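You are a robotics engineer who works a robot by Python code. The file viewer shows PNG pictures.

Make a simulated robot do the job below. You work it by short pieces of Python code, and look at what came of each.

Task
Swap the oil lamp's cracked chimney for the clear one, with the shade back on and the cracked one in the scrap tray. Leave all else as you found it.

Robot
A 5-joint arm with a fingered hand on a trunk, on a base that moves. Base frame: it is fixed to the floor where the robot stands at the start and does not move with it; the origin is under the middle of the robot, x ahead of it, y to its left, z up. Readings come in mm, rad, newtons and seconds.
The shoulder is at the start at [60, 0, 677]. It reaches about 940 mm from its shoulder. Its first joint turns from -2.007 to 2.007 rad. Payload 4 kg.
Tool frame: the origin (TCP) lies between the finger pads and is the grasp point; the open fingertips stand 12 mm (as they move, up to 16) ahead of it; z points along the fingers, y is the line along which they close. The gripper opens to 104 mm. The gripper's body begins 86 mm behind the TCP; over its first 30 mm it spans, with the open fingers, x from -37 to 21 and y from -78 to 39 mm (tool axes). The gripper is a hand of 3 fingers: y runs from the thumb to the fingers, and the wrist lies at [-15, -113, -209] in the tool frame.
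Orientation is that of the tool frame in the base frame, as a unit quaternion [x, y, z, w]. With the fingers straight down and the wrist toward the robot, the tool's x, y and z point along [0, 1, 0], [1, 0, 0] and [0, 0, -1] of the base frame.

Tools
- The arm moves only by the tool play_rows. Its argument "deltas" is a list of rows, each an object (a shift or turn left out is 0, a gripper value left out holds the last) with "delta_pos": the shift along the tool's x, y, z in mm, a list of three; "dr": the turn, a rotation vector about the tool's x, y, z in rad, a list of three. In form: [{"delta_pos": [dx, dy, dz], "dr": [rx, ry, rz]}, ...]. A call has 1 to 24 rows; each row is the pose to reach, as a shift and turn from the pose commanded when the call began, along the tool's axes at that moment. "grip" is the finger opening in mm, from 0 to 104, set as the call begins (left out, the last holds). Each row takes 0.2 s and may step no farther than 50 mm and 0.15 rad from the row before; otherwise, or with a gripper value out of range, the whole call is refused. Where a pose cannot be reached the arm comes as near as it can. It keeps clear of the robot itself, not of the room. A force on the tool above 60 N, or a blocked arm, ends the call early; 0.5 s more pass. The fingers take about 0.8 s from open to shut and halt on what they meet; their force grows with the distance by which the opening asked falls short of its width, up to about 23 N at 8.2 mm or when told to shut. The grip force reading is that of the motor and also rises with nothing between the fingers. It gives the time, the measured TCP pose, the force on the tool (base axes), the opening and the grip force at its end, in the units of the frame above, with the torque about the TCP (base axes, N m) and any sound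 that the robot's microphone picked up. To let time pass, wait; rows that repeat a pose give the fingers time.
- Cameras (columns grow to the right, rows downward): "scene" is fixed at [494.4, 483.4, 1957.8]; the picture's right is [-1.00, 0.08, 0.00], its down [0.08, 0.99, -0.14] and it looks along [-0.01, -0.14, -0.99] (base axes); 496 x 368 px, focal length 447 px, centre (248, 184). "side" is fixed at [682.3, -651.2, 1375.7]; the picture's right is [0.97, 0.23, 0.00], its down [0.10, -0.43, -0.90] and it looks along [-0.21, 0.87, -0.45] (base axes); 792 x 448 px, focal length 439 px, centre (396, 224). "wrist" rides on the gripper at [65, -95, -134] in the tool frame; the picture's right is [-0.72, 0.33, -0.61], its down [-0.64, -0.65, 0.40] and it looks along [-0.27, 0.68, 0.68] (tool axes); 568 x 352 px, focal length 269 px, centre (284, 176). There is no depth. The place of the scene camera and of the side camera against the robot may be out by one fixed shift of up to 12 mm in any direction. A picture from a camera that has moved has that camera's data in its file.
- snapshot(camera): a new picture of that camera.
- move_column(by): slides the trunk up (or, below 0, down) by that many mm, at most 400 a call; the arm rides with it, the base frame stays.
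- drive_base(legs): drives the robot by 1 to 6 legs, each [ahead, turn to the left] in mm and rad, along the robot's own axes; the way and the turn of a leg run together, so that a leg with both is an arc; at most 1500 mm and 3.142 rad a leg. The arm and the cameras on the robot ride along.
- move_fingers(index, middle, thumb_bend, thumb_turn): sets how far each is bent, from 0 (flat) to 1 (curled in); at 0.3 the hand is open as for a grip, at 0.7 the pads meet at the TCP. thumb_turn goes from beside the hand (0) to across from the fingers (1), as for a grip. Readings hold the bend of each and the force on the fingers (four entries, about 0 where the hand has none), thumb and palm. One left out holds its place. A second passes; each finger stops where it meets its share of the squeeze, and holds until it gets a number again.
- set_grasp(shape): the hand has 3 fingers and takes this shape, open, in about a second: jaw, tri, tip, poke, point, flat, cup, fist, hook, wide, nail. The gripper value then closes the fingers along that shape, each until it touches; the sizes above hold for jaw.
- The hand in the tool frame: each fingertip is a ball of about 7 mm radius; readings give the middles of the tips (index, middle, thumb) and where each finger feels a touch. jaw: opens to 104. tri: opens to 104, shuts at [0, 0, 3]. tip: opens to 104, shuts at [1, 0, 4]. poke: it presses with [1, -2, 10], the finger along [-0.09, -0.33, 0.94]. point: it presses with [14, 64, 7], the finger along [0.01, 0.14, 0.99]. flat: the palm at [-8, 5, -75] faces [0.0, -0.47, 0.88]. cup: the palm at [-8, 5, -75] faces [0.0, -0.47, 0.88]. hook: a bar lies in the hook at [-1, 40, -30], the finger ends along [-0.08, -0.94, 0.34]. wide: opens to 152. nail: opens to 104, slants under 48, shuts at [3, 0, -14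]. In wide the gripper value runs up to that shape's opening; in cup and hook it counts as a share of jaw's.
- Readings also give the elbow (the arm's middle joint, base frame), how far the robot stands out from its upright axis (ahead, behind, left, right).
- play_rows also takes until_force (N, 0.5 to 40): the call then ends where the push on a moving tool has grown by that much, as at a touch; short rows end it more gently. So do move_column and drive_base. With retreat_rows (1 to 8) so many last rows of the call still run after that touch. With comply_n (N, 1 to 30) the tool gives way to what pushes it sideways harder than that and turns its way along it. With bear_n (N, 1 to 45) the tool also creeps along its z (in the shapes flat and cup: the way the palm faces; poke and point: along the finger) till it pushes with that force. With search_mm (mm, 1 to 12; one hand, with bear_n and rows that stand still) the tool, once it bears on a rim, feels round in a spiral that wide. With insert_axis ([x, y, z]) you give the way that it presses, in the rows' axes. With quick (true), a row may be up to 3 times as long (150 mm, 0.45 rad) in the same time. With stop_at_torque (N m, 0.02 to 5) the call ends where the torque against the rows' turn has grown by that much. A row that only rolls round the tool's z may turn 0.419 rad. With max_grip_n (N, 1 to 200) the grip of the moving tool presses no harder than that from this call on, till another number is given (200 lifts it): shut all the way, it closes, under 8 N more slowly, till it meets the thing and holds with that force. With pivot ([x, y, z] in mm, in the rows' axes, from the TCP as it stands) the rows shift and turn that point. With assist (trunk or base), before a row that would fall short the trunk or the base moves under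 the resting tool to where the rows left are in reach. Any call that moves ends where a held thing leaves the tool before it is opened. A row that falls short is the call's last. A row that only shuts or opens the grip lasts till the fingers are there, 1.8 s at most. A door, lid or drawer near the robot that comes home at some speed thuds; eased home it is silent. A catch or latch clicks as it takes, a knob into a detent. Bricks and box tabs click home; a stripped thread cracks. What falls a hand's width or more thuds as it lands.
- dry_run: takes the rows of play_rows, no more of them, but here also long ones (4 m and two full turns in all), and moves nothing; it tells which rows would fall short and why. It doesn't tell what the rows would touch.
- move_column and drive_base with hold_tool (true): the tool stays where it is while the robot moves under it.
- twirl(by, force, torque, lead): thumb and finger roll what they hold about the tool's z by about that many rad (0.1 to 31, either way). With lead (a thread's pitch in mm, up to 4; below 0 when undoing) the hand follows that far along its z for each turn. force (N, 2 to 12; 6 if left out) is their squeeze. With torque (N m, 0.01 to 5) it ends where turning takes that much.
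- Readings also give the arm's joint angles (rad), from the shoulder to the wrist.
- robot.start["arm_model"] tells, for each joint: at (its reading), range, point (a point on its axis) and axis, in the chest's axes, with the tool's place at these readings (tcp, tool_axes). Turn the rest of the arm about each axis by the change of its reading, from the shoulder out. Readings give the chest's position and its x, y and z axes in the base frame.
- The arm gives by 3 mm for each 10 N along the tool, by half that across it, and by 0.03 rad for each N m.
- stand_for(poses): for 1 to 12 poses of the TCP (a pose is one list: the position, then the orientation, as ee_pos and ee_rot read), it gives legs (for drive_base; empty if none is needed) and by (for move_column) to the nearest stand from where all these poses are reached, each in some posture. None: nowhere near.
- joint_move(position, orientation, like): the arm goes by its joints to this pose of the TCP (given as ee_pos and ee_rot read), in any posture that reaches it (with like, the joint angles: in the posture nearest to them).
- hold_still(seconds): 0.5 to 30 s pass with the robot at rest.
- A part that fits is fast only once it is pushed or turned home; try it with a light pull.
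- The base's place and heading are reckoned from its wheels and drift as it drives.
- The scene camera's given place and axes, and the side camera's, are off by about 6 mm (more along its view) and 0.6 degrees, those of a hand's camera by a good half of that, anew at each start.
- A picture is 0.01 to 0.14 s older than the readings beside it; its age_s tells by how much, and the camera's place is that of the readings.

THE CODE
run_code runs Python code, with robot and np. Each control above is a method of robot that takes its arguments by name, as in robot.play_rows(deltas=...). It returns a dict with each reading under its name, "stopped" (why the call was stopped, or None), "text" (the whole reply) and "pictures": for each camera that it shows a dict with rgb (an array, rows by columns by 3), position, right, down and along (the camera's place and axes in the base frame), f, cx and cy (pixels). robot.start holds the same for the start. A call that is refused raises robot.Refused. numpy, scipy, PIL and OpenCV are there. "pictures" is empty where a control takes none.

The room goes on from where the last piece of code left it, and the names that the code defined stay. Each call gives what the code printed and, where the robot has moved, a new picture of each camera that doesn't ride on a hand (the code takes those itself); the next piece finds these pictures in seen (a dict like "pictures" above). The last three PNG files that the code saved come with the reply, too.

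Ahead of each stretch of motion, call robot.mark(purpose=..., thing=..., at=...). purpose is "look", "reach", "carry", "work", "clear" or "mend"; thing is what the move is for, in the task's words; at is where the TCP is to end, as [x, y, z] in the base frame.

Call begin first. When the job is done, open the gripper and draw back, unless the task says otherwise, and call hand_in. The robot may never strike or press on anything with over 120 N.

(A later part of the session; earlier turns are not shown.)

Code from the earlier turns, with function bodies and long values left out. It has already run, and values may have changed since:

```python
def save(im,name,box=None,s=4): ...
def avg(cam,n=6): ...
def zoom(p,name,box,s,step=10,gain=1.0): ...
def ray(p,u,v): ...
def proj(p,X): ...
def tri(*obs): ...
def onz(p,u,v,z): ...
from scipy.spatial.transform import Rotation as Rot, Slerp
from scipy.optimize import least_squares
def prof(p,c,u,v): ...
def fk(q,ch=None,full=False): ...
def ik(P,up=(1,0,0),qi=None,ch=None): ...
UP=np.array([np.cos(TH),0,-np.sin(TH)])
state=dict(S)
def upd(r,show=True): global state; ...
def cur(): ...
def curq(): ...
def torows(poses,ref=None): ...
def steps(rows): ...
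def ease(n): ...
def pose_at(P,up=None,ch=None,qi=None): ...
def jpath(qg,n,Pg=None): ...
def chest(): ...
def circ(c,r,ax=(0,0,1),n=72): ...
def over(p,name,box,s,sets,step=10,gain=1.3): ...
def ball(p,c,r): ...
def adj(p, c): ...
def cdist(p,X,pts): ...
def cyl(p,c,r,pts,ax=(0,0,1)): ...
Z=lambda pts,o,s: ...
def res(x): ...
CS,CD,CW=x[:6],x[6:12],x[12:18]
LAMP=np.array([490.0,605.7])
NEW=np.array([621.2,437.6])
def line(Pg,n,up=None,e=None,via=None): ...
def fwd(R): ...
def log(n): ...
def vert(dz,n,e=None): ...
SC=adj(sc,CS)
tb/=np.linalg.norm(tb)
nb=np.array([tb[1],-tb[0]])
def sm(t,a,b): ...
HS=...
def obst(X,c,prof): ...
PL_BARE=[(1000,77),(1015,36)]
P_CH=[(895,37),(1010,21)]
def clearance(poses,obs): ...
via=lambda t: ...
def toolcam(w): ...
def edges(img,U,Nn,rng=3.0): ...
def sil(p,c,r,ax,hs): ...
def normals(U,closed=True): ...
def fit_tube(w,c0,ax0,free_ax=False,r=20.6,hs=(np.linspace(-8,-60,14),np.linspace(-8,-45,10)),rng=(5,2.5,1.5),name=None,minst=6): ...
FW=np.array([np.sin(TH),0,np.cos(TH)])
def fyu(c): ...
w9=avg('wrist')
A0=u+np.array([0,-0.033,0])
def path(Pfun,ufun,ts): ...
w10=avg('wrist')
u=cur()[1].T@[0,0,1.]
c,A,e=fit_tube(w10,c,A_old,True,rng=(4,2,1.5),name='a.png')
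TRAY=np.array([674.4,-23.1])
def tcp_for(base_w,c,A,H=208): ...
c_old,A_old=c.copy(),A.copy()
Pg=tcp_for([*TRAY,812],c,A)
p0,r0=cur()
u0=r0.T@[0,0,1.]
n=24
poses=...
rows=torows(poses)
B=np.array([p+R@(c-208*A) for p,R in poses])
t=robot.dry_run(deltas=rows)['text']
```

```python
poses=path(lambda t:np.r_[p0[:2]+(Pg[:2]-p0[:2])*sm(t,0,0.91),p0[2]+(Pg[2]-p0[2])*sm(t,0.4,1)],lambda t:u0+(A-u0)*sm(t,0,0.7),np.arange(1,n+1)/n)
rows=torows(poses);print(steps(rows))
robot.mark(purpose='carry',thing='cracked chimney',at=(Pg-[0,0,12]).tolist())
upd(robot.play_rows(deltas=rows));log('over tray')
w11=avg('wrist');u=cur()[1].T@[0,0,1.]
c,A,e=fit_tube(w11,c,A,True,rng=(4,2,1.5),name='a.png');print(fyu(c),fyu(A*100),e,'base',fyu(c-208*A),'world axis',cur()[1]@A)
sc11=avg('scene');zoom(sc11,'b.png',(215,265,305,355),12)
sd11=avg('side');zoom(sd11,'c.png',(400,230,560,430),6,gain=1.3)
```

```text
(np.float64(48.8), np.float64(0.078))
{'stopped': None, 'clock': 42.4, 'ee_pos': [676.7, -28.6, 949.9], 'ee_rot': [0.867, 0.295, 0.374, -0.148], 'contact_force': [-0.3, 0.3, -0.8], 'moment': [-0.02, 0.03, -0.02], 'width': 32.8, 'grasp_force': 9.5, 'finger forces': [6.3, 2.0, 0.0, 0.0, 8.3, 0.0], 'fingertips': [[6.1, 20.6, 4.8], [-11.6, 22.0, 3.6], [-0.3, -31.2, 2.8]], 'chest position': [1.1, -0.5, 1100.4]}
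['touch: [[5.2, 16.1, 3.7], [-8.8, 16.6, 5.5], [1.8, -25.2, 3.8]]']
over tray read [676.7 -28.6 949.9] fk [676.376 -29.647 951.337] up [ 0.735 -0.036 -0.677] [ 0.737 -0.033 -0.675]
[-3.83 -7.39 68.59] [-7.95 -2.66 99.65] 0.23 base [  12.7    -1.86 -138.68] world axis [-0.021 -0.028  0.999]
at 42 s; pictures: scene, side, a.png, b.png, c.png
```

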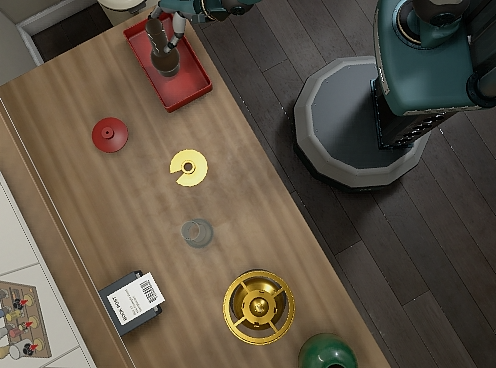

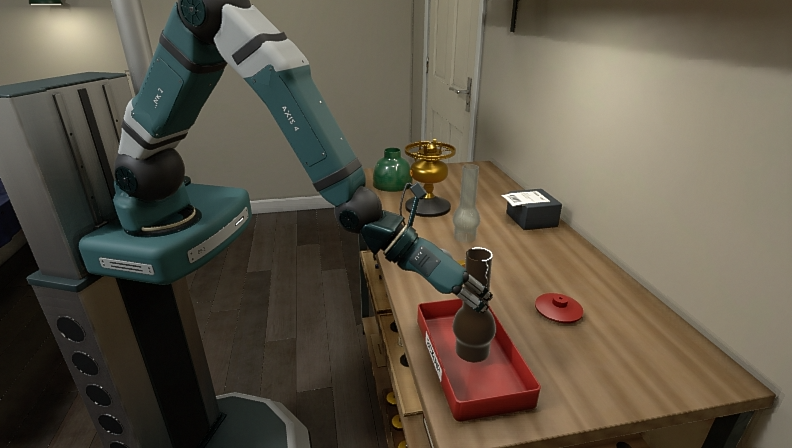

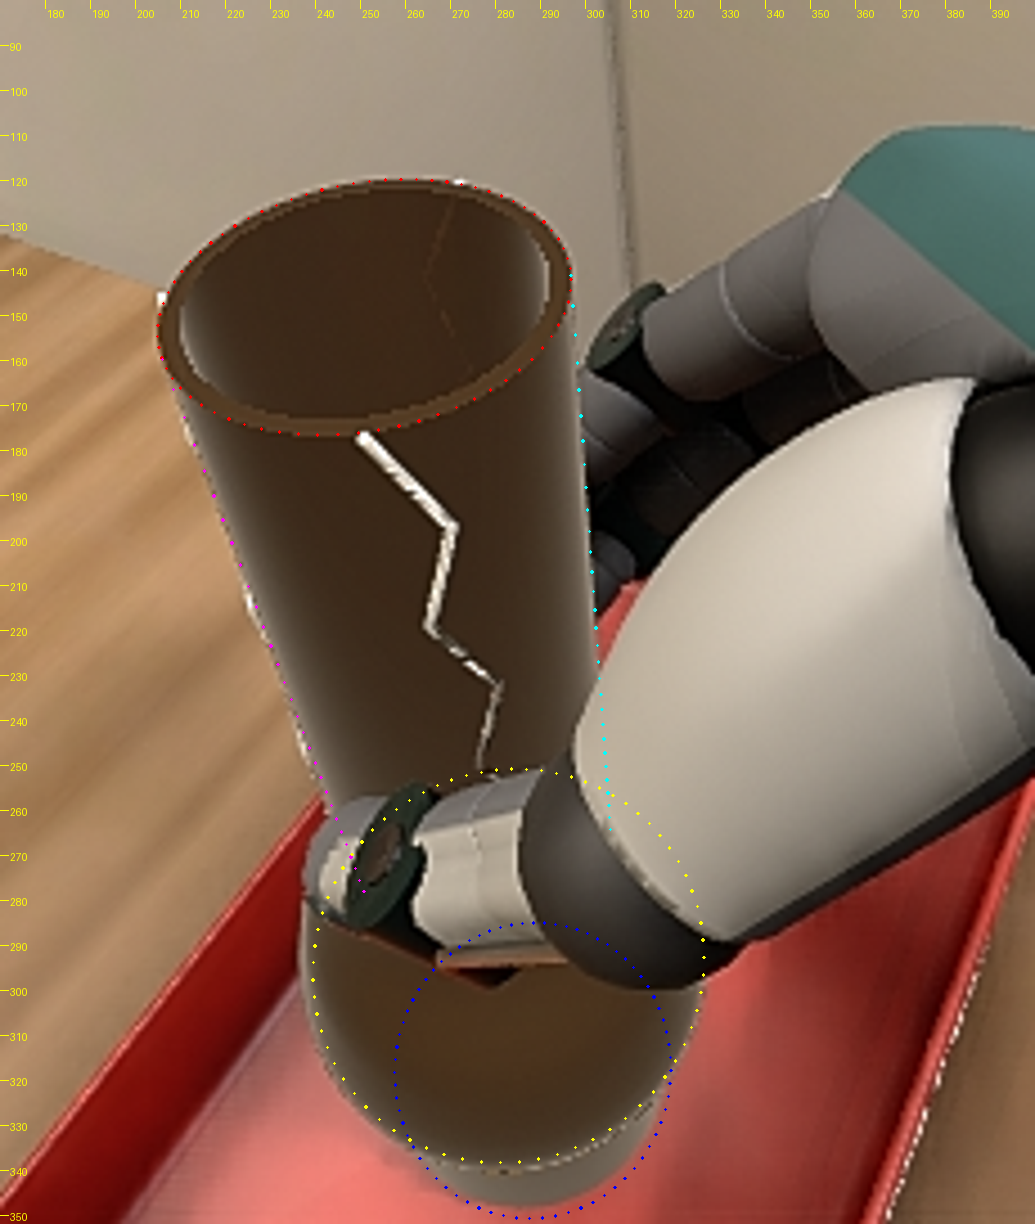

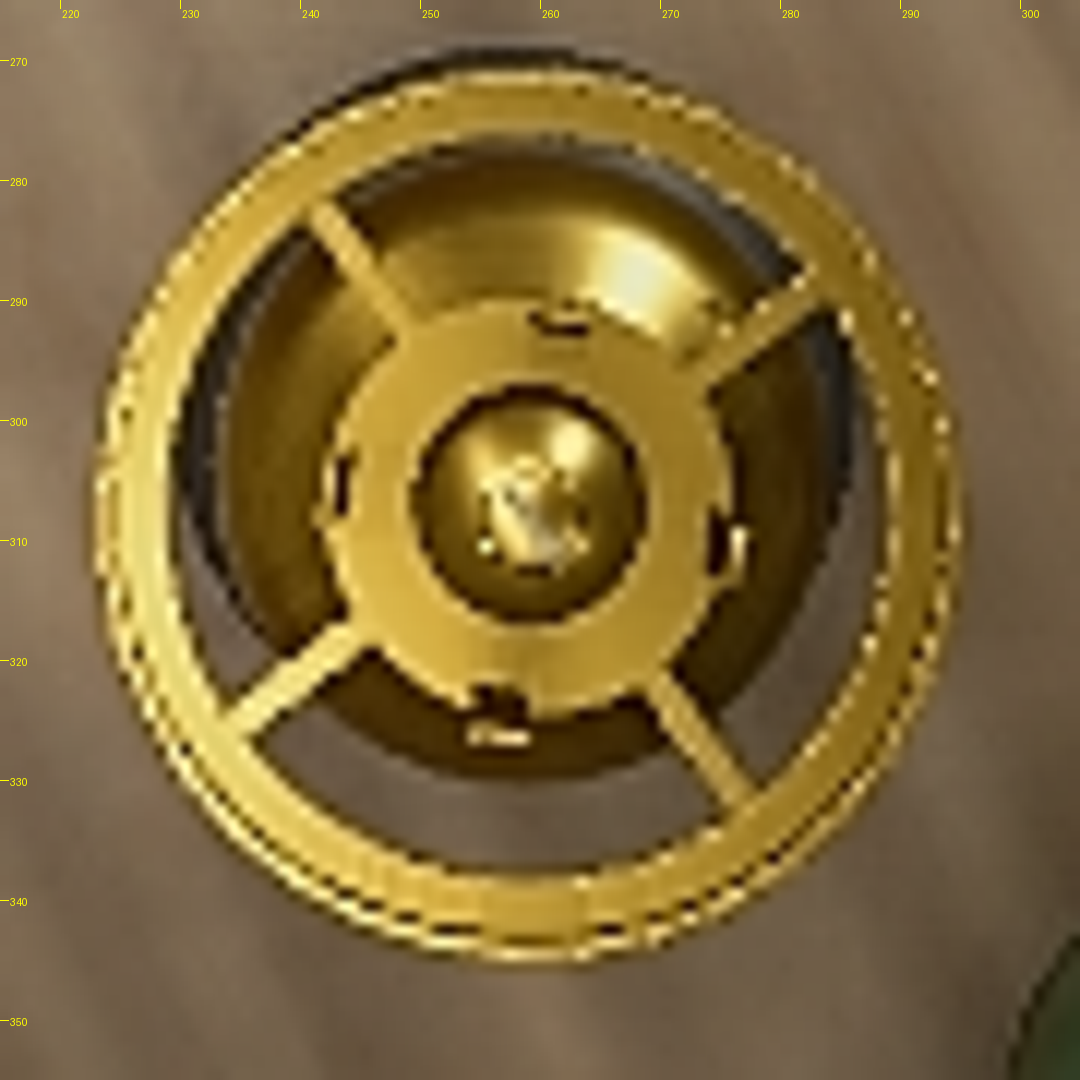

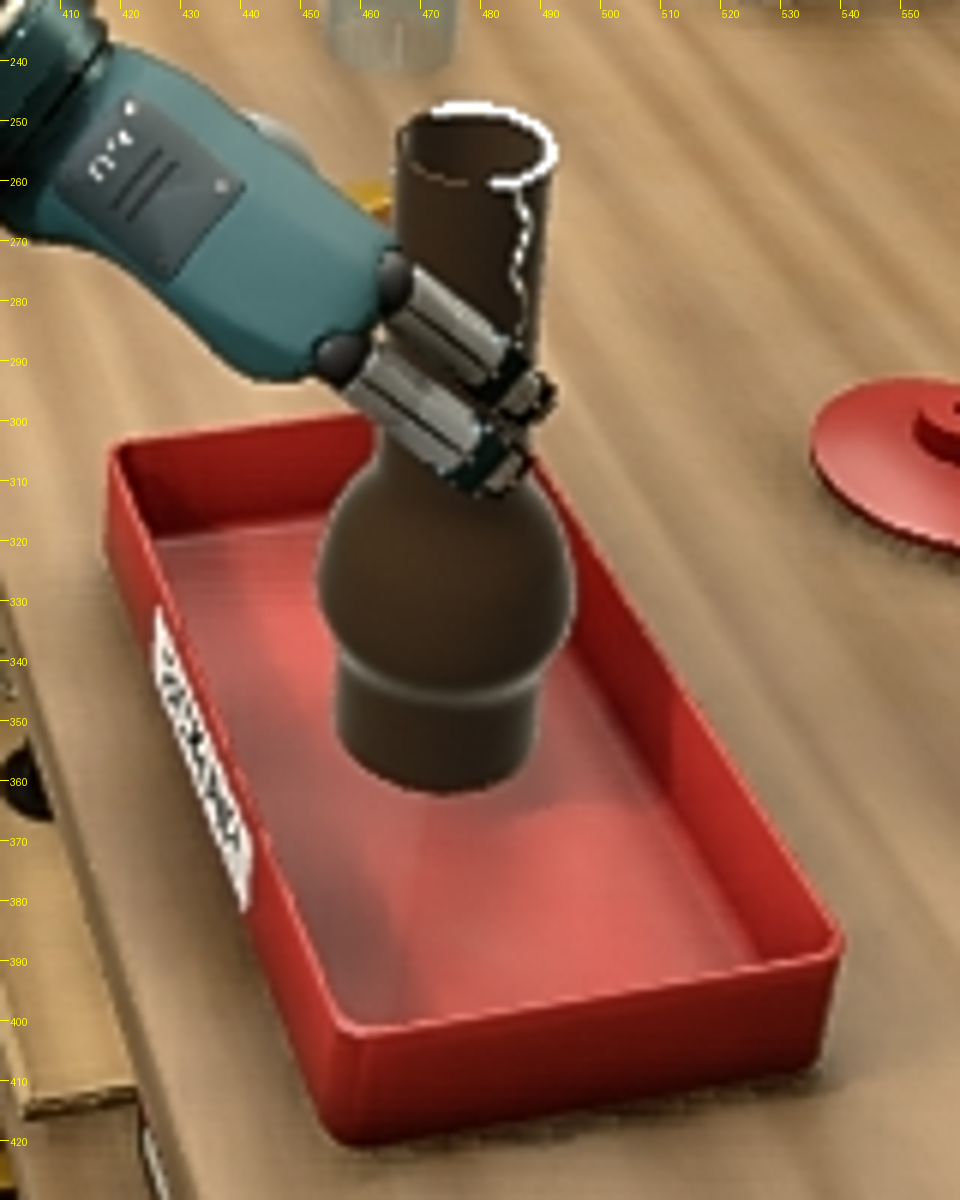

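```python
p0,r0=cur();Aw=r0@A;u=r0.T@[0,0,1.]
rows=[{'delta_pos':(u*-2.2*k).round(2).tolist()} for k in range(1,10)]
upd(robot.play_rows(deltas=rows,until_force=2.0));log('tray touch')
w12=avg('wrist')
c,A,e=fit_tube(w12,c,A,True,rng=(4,2,1.5),name='a.png');print(fyu(c),fyu(A*100),e,'base',cur()[0]+cur()[1]@(c-208*A),'world axis',cur()[1]@A)
zoom(avg('side'),'c.png',(400,230,560,430),5,gain=1.3)
```

```text
{'stopped': "stopped in row 7: the force on the tool changed by as much as was asked; the commanded pose now lies on the row's line, as far along as the tool got", 'clock': 44.3, 'ee_pos': [676.1, -30.3, 939.3], 'ee_rot': [0.867, 0.295, 0.373, -0.148], 'contact_force': [-0.6, -0.4, -0.5], 'moment': [-0.03, 0.02, -0.04], 'width': 33.3, 'grasp_force': 9.2, 'finger forces': [6.4, 2.4, 0.1, 0.0, 8.7, 0.0], 'fingertips': [[6.1, 20.6, 4.8], [-11.6, 22.0, 3.6], [-0.3, -31.2, 2.8]], 'chest position': [1.0, -0.5, 1100.4]}
['touch: [[5.6, 16.2, 3.7], [-8.6, 16.8, 6.1], [1.0, -26.8, 4.7]]', "stopped in row 7: the force on the tool changed by as much as was asked; the commanded pose now lies on the row's line, as far along as the tool got"]
tray touch read [676.1 -30.3 939.3] fk [676.068 -29.612 941.039] up [ 0.734 -0.037 -0.678] [ 0.735 -0.035 -0.677]
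[-1.63 -7.13 68.79] [-5.31 -3.29 99.8 ] 0.38 base [674.98  -24.325 800.313] world axis [-0.002 -0.007  1.   ]
at 44 s; pictures: scene, side, a.png, c.png
```

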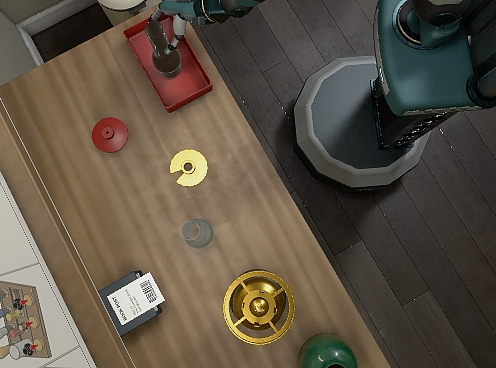

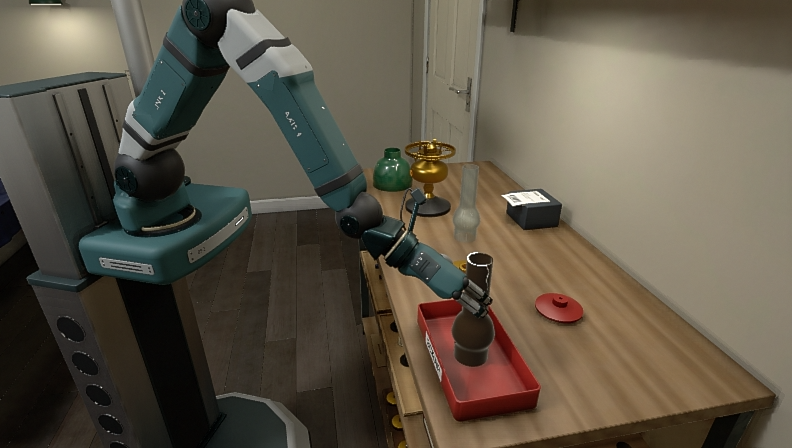

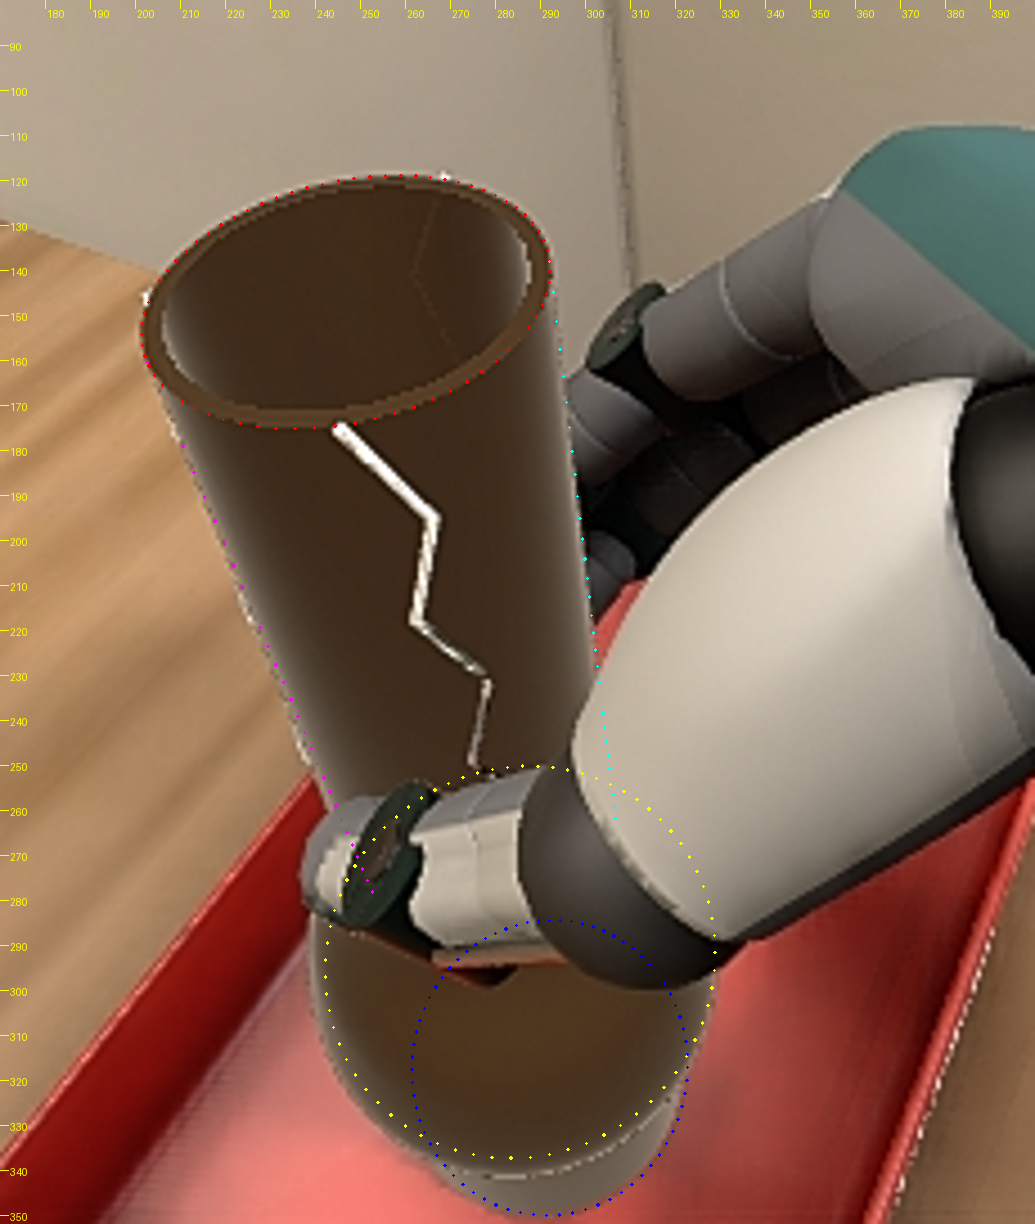

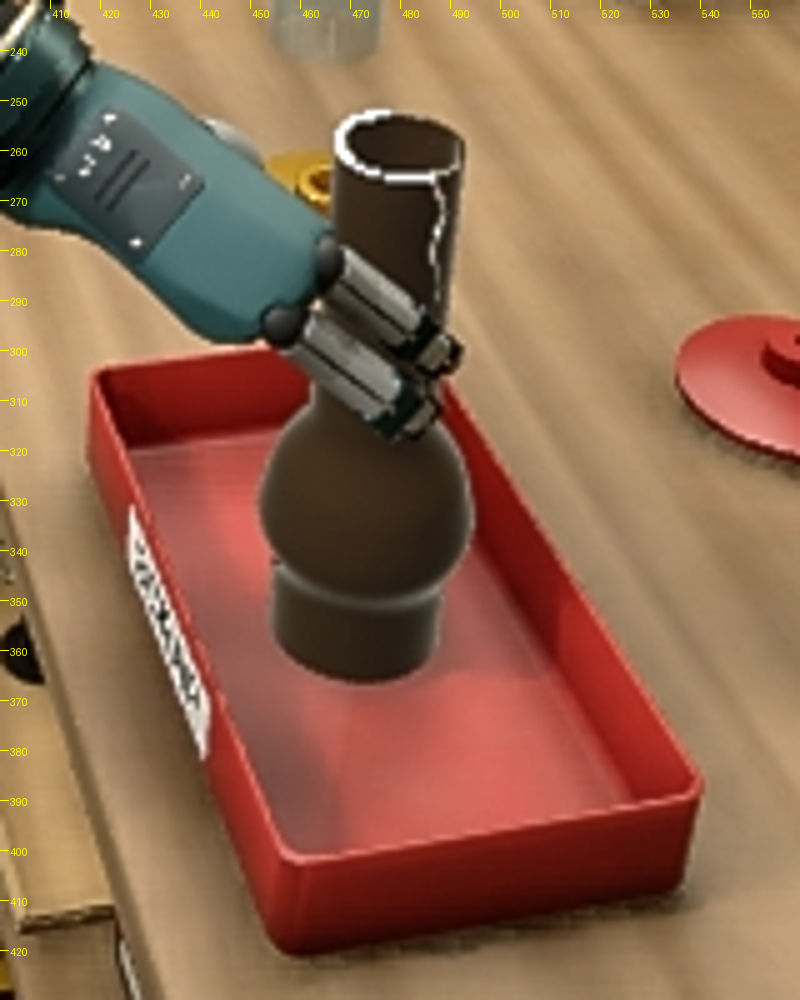

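```python
OLD_C=np.array([675.,-24.3]);NEW=np.array([619.8,438.7])
robot.mark(purpose='clear',thing='cracked chimney',at=cur()[0].tolist())
upd(robot.play_rows(deltas=[{'delta_pos':[0,0,0]}],grip=86));log('released old')
p0,r0=cur();u0=r0.T@[0,0,1.];f0=fwd(r0)
_,Rg,_=pose_at([*NEW,937]);f1=fwd(Rg)
GN=np.r_[NEW,937.]-3.4*f1
def Pf(t):
    a=p0-35*f0*sm(t,0,0.25);b=GN-35*f1*(1-sm(t,0.72,1))
    xy=a[:2]+(b[:2]-a[:2])*sm(t,0.14,0.84)
    return np.r_[xy,p0[2]+(1062-p0[2])*sm(t,0,0.3)+(GN[2]-1062)*sm(t,0.68,1)]
n=24;poses=path(Pf,lambda t:u0+(UP-u0)*sm(t,0.2,0.8),np.arange(1,n+1)/n);rows=torows(poses);print(steps(rows))
HSn=[((c_[0],c_[1]-np.sign(c_[1])*8*(c_[2]>-35),c_[2]),r_) for c_,r_ in HS];HS0=HS;HS=HSn
cl=clearance(poses,[(OLD_C,P_CH),(NEW,P_CH),(LAMP,PL_BARE)]);print(cl)
t=robot.dry_run(deltas=rows)['text'];print(t)
zoom(avg('side'),'c.png',(400,230,560,430),5,gain=1.3)
```

```text
{'stopped': None, 'clock': 45.5, 'ee_pos': [674.7, -28.1, 940.7], 'ee_rot': [0.867, 0.295, 0.373, -0.148], 'contact_force': [-0.2, 0.2, 0.1], 'moment': [0.0, 0.03, -0.04], 'width': 86.4, 'grasp_force': 0.1, 'finger forces': [0.1, 0.1, 0.0, 0.0, 0.1, 0.0], 'fingertips': [[7.6, 50.0, 3.5], [-10.6, 49.9, 4.2], [0.6, -52.5, 2.8]], 'chest position': [1.0, -0.5, 1100.4]}
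['mean force: [0.01, 0.03, 0.1]']
released old read [674.7 -28.1 940.7] fk [675.707 -28.334 941.24 ] up [ 0.734 -0.037 -0.678] [ 0.736 -0.034 -0.676]
(np.float64(42.3), np.float64(0.07))
[[ 17.  18.  20.  24.  30.  29.  30.  31.  40.  60.  88. 122. 160. 199. 230. 257. 278. 290. 296. 298. 299. 299. 299. 299.]
 [383. 389. 398. 408. 404. 391. 371. 343. 311. 276. 239. 202. 166. 133. 105.  82.  66.  49.  33.  25.  22.  20.  20.  20.]
 [507. 512. 521. 530. 529. 516. 495. 467. 434. 398. 360. 322. 284. 247. 215. 186. 162. 140. 120. 107. 101.  95.  91.  89.]]
every row is in reach
fingertips at the last pose, as now bent (base frame): [[671.0, 433.0, 939.0], [668.0, 421.0, 925.0], [569.0, 446.0, 934.0]]
at 46 s; pictures: scene, side, c.png
```

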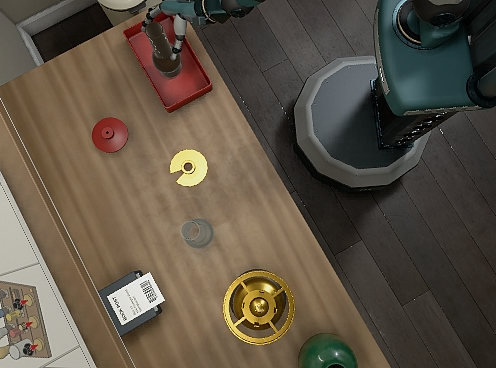

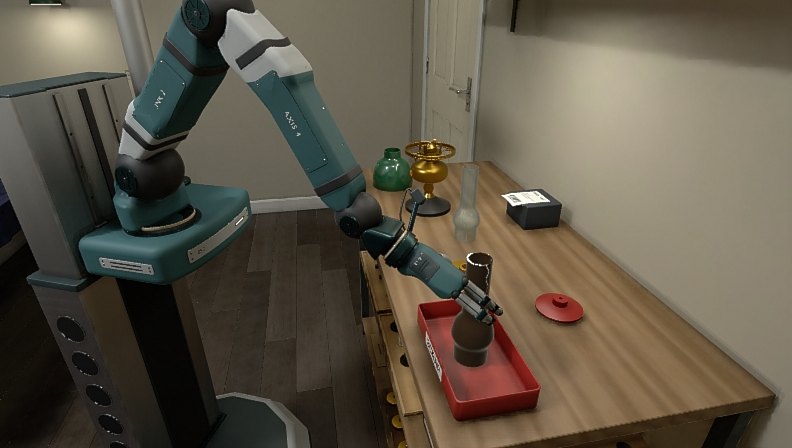

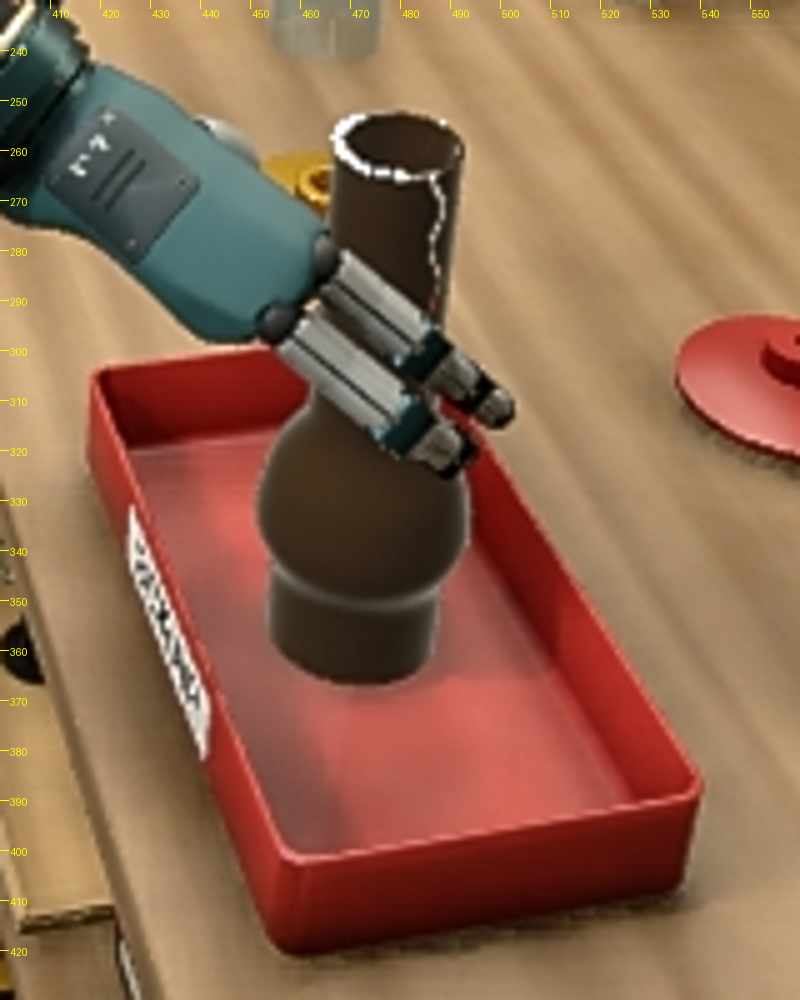

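```python
robot.mark(purpose='reach',thing='clear chimney',at=GN.tolist())
upd(robot.play_rows(deltas=rows));log('at new')
w13=avg('wrist');P,R=cur();u=R.T@[0,0,1.]
c0=R.T@(np.r_[NEW,1005.5]-P);print(fyu(c0))
c,A,e=fit_tube(w13,c0,u,False,rng=(5,3,1.5),name='a.png',minst=2);print(fyu(c),fyu(A*100),e,'grasp level',fyu(c-A*(c@UP)),'world',P+R@c)
zoom(w13,'b.png',(170,80,400,352),4.5,gain=1.2)
s=adj(avg('scene'),CS);tips=np.array(state['fingertips'])@R.T+P;over(s,'c.png',(160,190,240,260),12,[circ(P+R@c,20.6),np.vstack([ball(s,t,7) for t in tips])])
```

```text
{'stopped': None, 'clock': 50.8, 'ee_pos': [618.8, 435.4, 935.3], 'ee_rot': [0.697, 0.58, 0.325, -0.269], 'contact_force': [-0.4, 0.0, 0.0], 'moment': [-0.05, 0.01, -0.01], 'width': 84.5, 'grasp_force': 0.1, 'finger forces': [0.1, 0.1, 0.0, 0.0, 0.0, 0.0], 'fingertips': [[7.6, 50.0, 3.5], [-10.6, 49.9, 4.2], [0.4, -50.7, 2.6]], 'chest position': [1.0, -0.4, 1100.4]}
[]
at new read [618.8 435.4 935.3] fk [619.337 434.964 934.86 ] up [ 0.765  0.002 -0.644] [ 0.764  0.001 -0.645]
[ 3.31  0.52 70.2 ]
[ 3.56  0.22 68.65] [ -0.17   0.2  100.  ] 0.66 grasp level [3.67 0.09 0.  ] world [ 619.556  438.996 1003.943]
at 51 s; pictures: scene, side, a.png, b.png, c.png
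```

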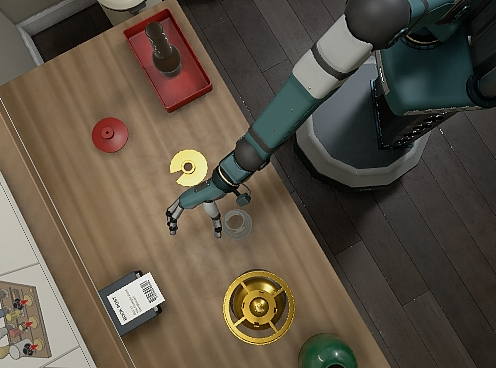

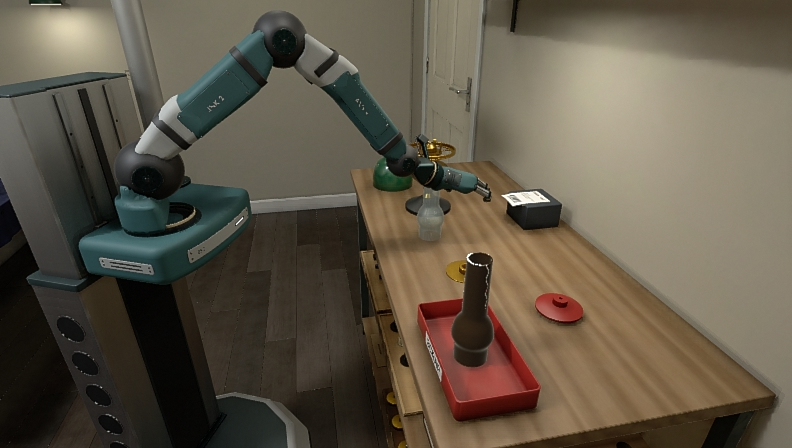

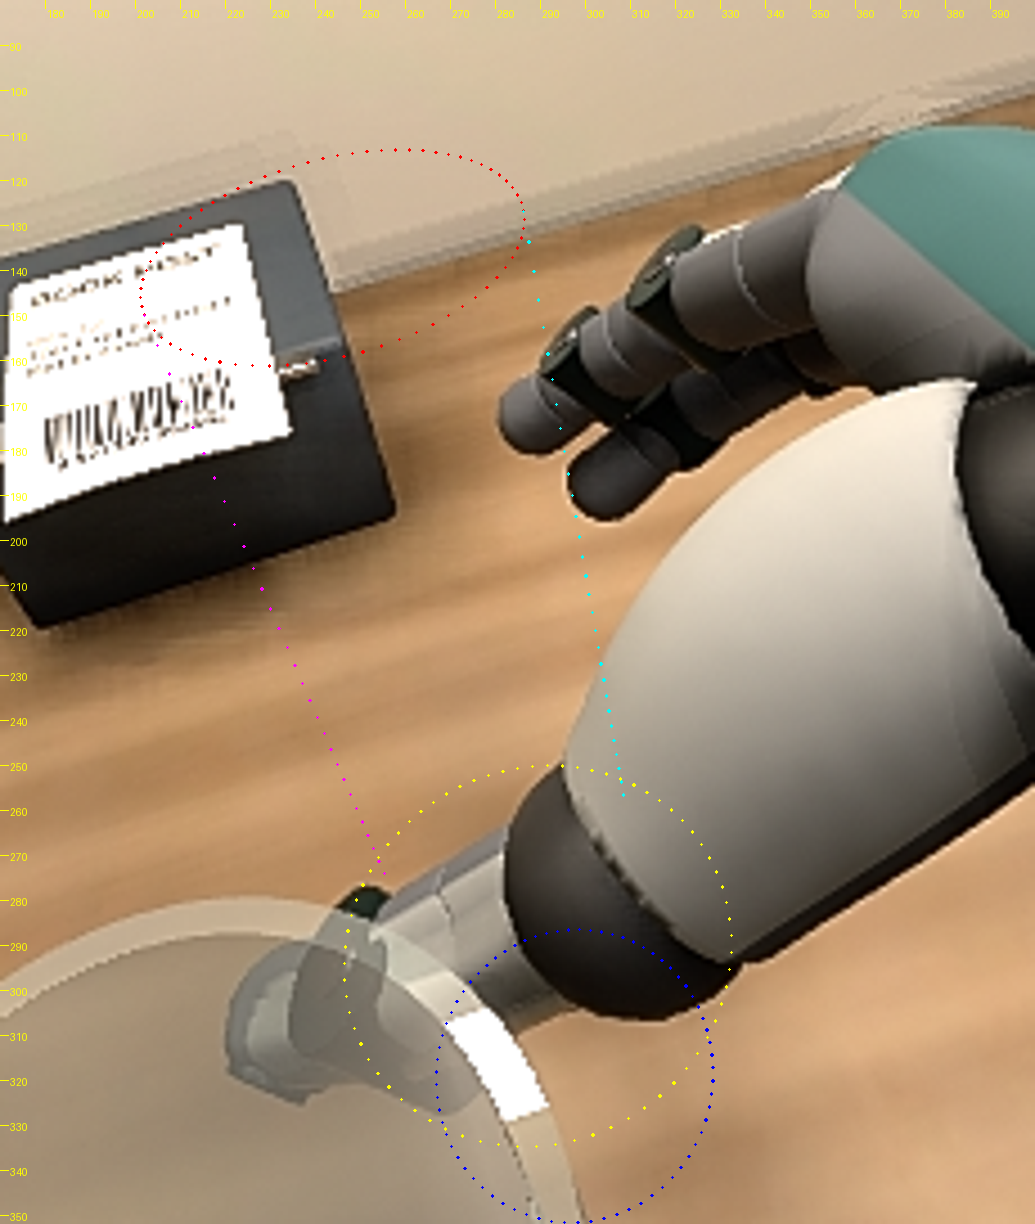

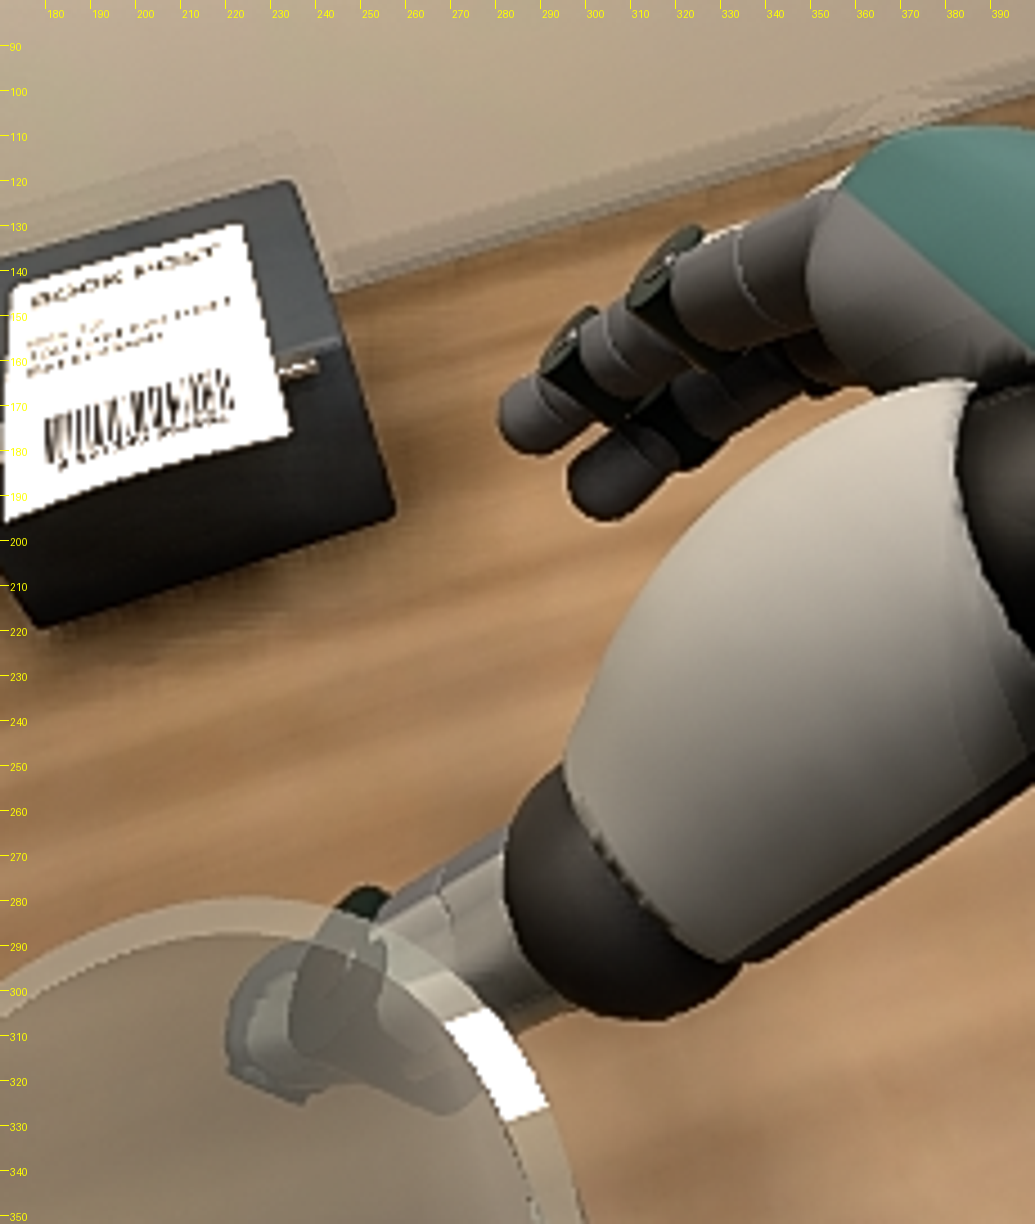

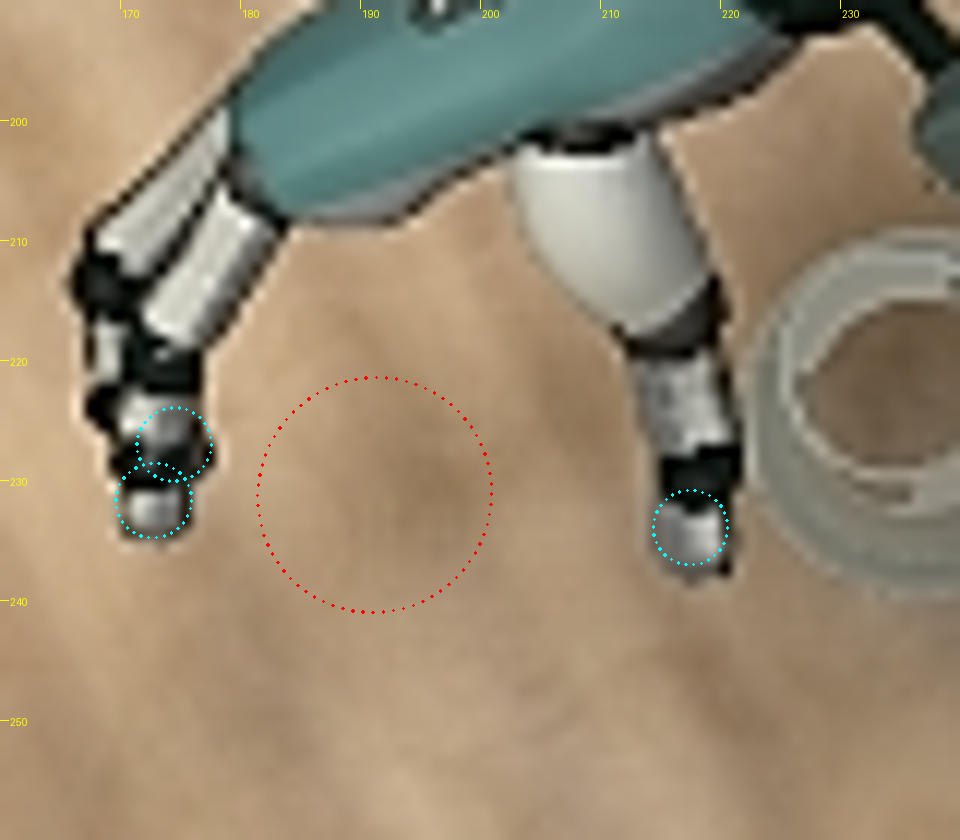

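```python
print(state['text'])
sc13=avg('scene');sd13=avg('side');w13b=avg('wrist')
print(np.abs(w13b['rgb']-w13['rgb']).mean(),np.abs(sc13['rgb']-seen['scene']['rgb']).mean())
zoom(sc13,'a.png',(190,170,300,280),10,gain=1.2)
zoom(sd13,'b.png',(380,120,500,250),9,gain=1.3)
zoom(w13b,'c.png',(0,0,568,352),2.2,step=20,gain=1.2)
```

```text
clock: 50.8
ee_pos: [618.8, 435.4, 935.3]
ee_rot: [0.697, 0.58, 0.325, -0.269]
contact_force: [-0.4, 0.0, 0.0]
moment: [-0.05, 0.01, -0.01]
width: 84.5
grasp_force: 0.1
shape: jaw
bend: [0.37, 0.37, 0.38, 0.98]
finger forces: [0.1, 0.1, 0.0, 0.0, 0.0, 0.0]
fingertips: [[7.6, 50.0, 3.5], [-10.6, 49.9, 4.2], [0.4, -50.7, 2.6]]
joint angles: [-0.607, 0.77, 0.0, 1.723, 0.0, -0.382, 1.1]
elbow: [276.6, 152.3, 1318.6]
joints allow a turn about the tool's z of: [0.0, 0.0]
trunk travel left (down, up): [-613.0, 377.0]
robot x, y, heading: [-0.1, 1.5, -0.001]
stands out: [687.0, 286.0, 460.0, 326.0]
chest position: [1.0, -0.4, 1100.4]
chest axes: [[1.0, 0.0, -0.0001], [0.0, 1.0, -0.0002], [0.0001, 0.0002, 1.0]]
0.43660276844145685 0.6547817321178121
at 51 s; pictures: a.png, b.png, c.png
```

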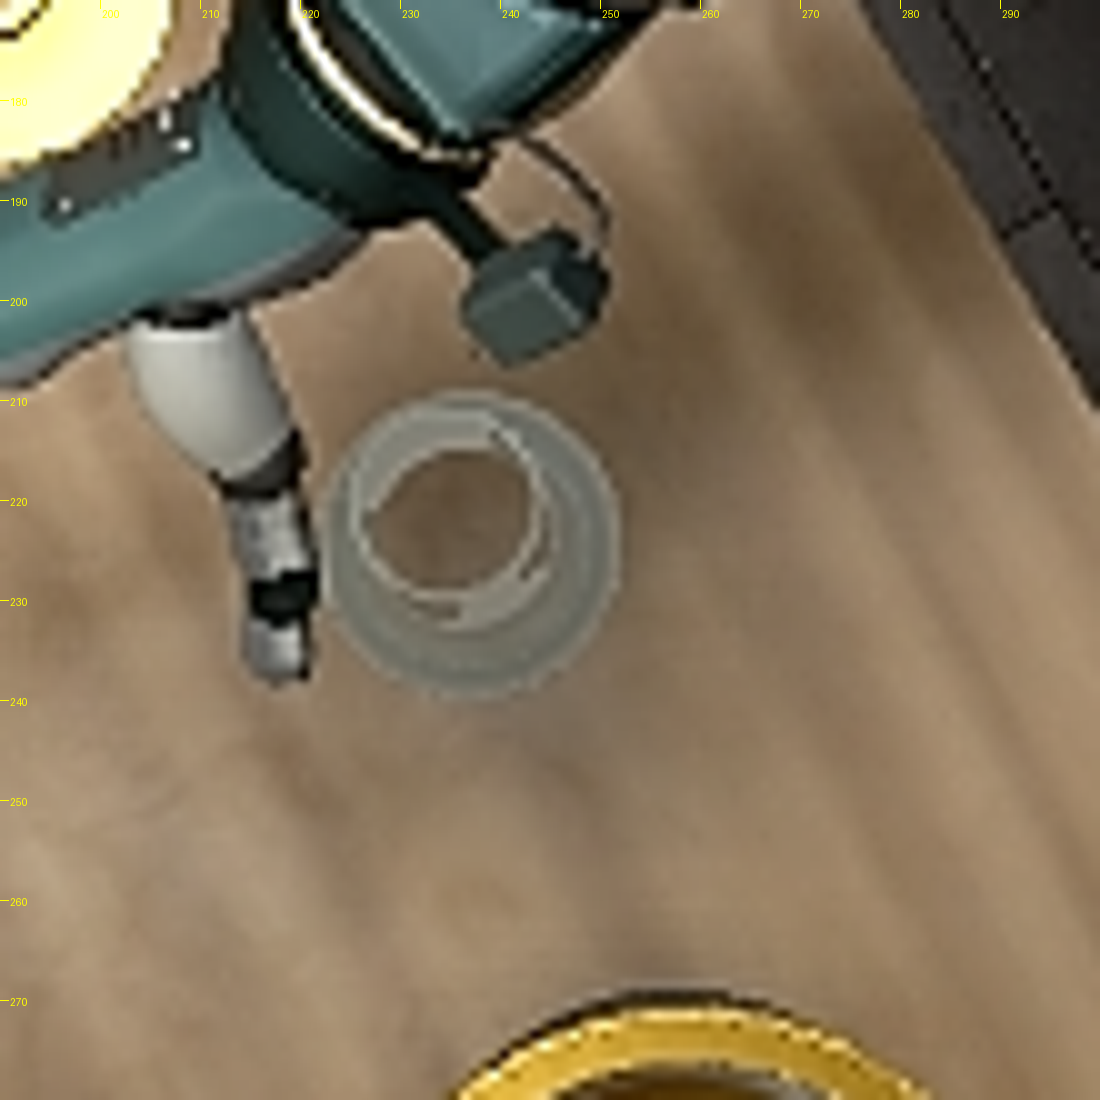

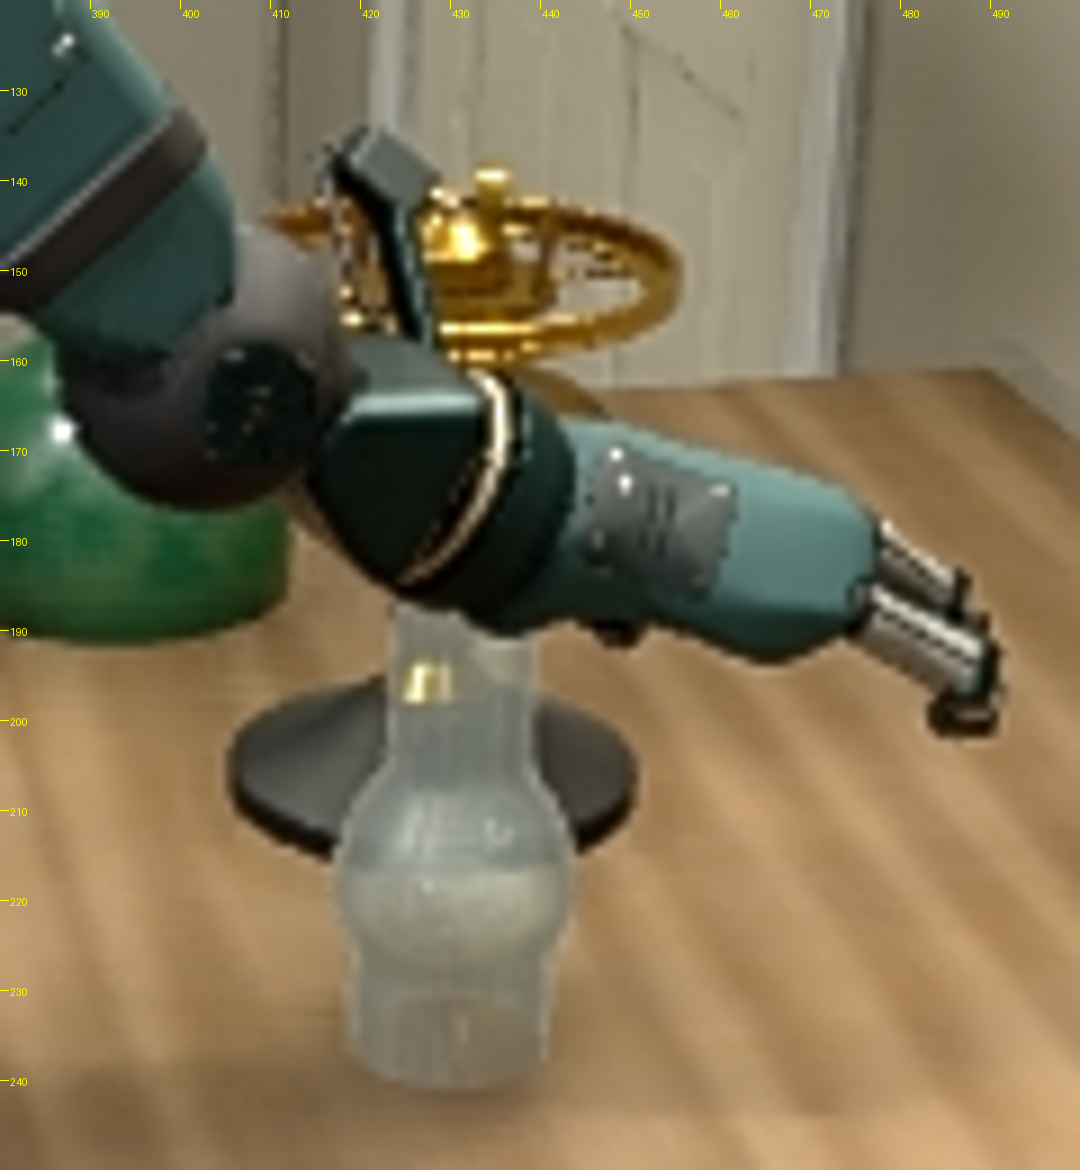

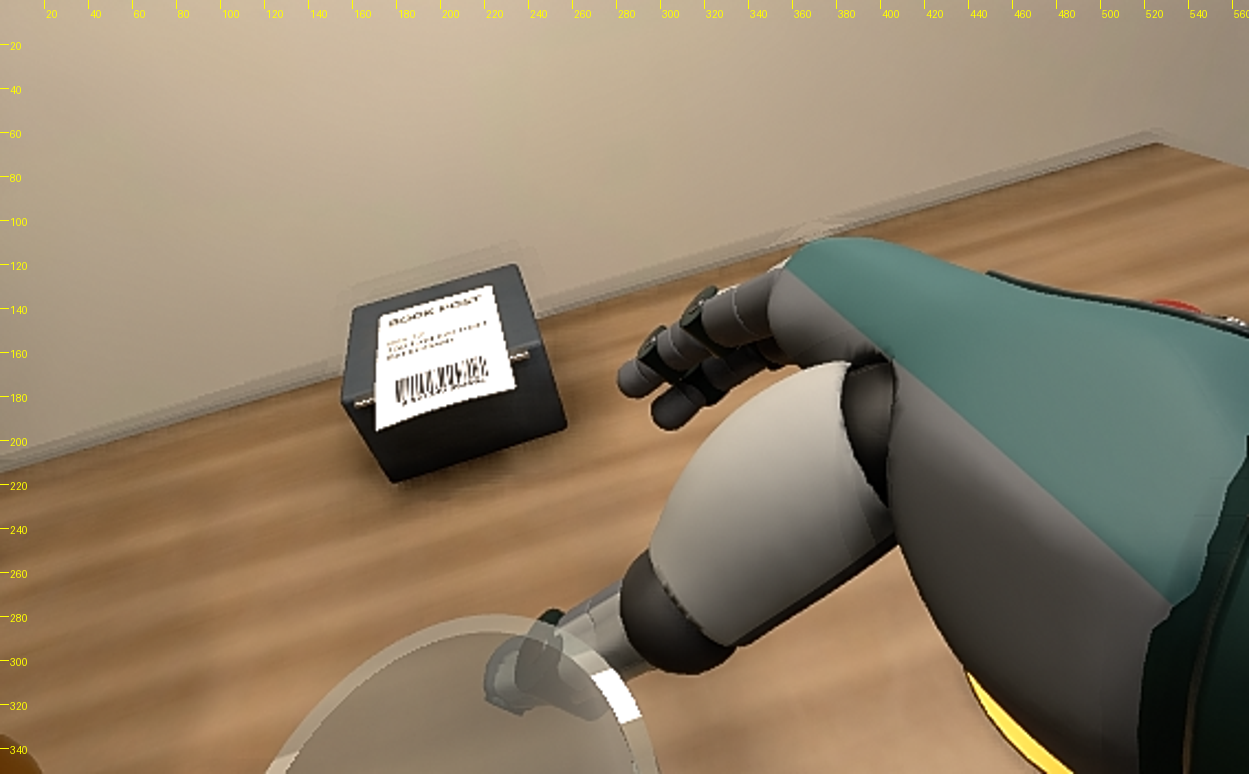

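```python
a=adj(sc13,CS);b=adj(sd13,CD)
t1=onz(a,234.6,220.5,1004.5);t2=onz(a,237,224.4,855);t3=tri((a,237,224.4),(b,430.5,218.3));print(t1,t2,t3)
print('before',onz(SC,190.5,230.6,1004.5),onz(SC,198.2,232.9,855))
P,R=cur();u=R.T@[0,0,1.];pt=toolcam(w13b)
E=Z([(265,773),(330,693),(400,640),(495,614),(560,630),(617,668),(645,725),(660,773)],(0,0),2.2)
F=least_squares(lambda x:np.r_[cdist(pt,circ(x,20.6,u,120),E),(x@u-69)/1.5],R.T@(t1-P));print(fyu(F.x),P+R@F.x,F.fun.round(1))
NEW=((t1[:2]+t2[:2])/2+[-1.6,1.4]+(P+R@F.x)[:2])/2;print(NEW)
p0,r0=cur();u0=r0.T@[0,0,1.];f0=fwd(r0)
_,Rg,_=pose_at([*NEW,936]);f1=fwd(Rg)
GN=np.r_[NEW,936.]-3.4*f1
def Pf(t):
    a=p0-92*f0*sm(t,0,0.42)+4*r0[:,1]*sm(t,0,0.2);b=GN-72*f1*(1-sm(t,0.6,1))
    xy=a[:2]+(b[:2]-a[:2])*sm(t,0.28,0.74)
    return np.r_[xy,p0[2]+35*sm(t,0,0.45)+(GN[2]-p0[2]-35)*sm(t,0.55,1)]
n=18;poses=path(Pf,lambda t:u0+(UP-u0)*t,np.arange(1,n+1)/n);rows=torows(poses);print(steps(rows))
cl=clearance([cur()]+poses,[(NEW,P_CH),(LAMP,PL_BARE)]);print(cl)
print(robot.dry_run(deltas=rows)['text'])
```

```text
[ 526.417  423.979 1004.5  ] [525.608 424.797 855.   ] (array([525.606, 424.743, 854.05 ]), [0.0, 0.0])
before [ 620.929  437.586 1004.5  ] [621.745 437.685 855.   ]
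[-30.64 -88.68  70.63] [ 525.899  421.62  1005.799] [ 0.6 -0.3  0.1  0.1 -1.   1.4 -0.6  0.1  1. ]
[525.156 423.704]
(np.float64(20.0), np.float64(0.021))
[[  5.   6.   8.  10.  13.  22.  30.  33.  31.  32.  37.  44.  47.  43.  34.  26.  21.  20.  20.]
 [ 89.  93. 102. 116. 131. 146. 158. 162. 160. 158. 157. 157. 153. 144. 130. 116. 103.  94.  90.]]
every row is in reach
fingertips at the last pose, as now bent (base frame): [[576.0, 421.0, 939.0], [575.0, 410.0, 926.0], [476.0, 428.0, 935.0]]
at 51 s; pictures: scene, side
```

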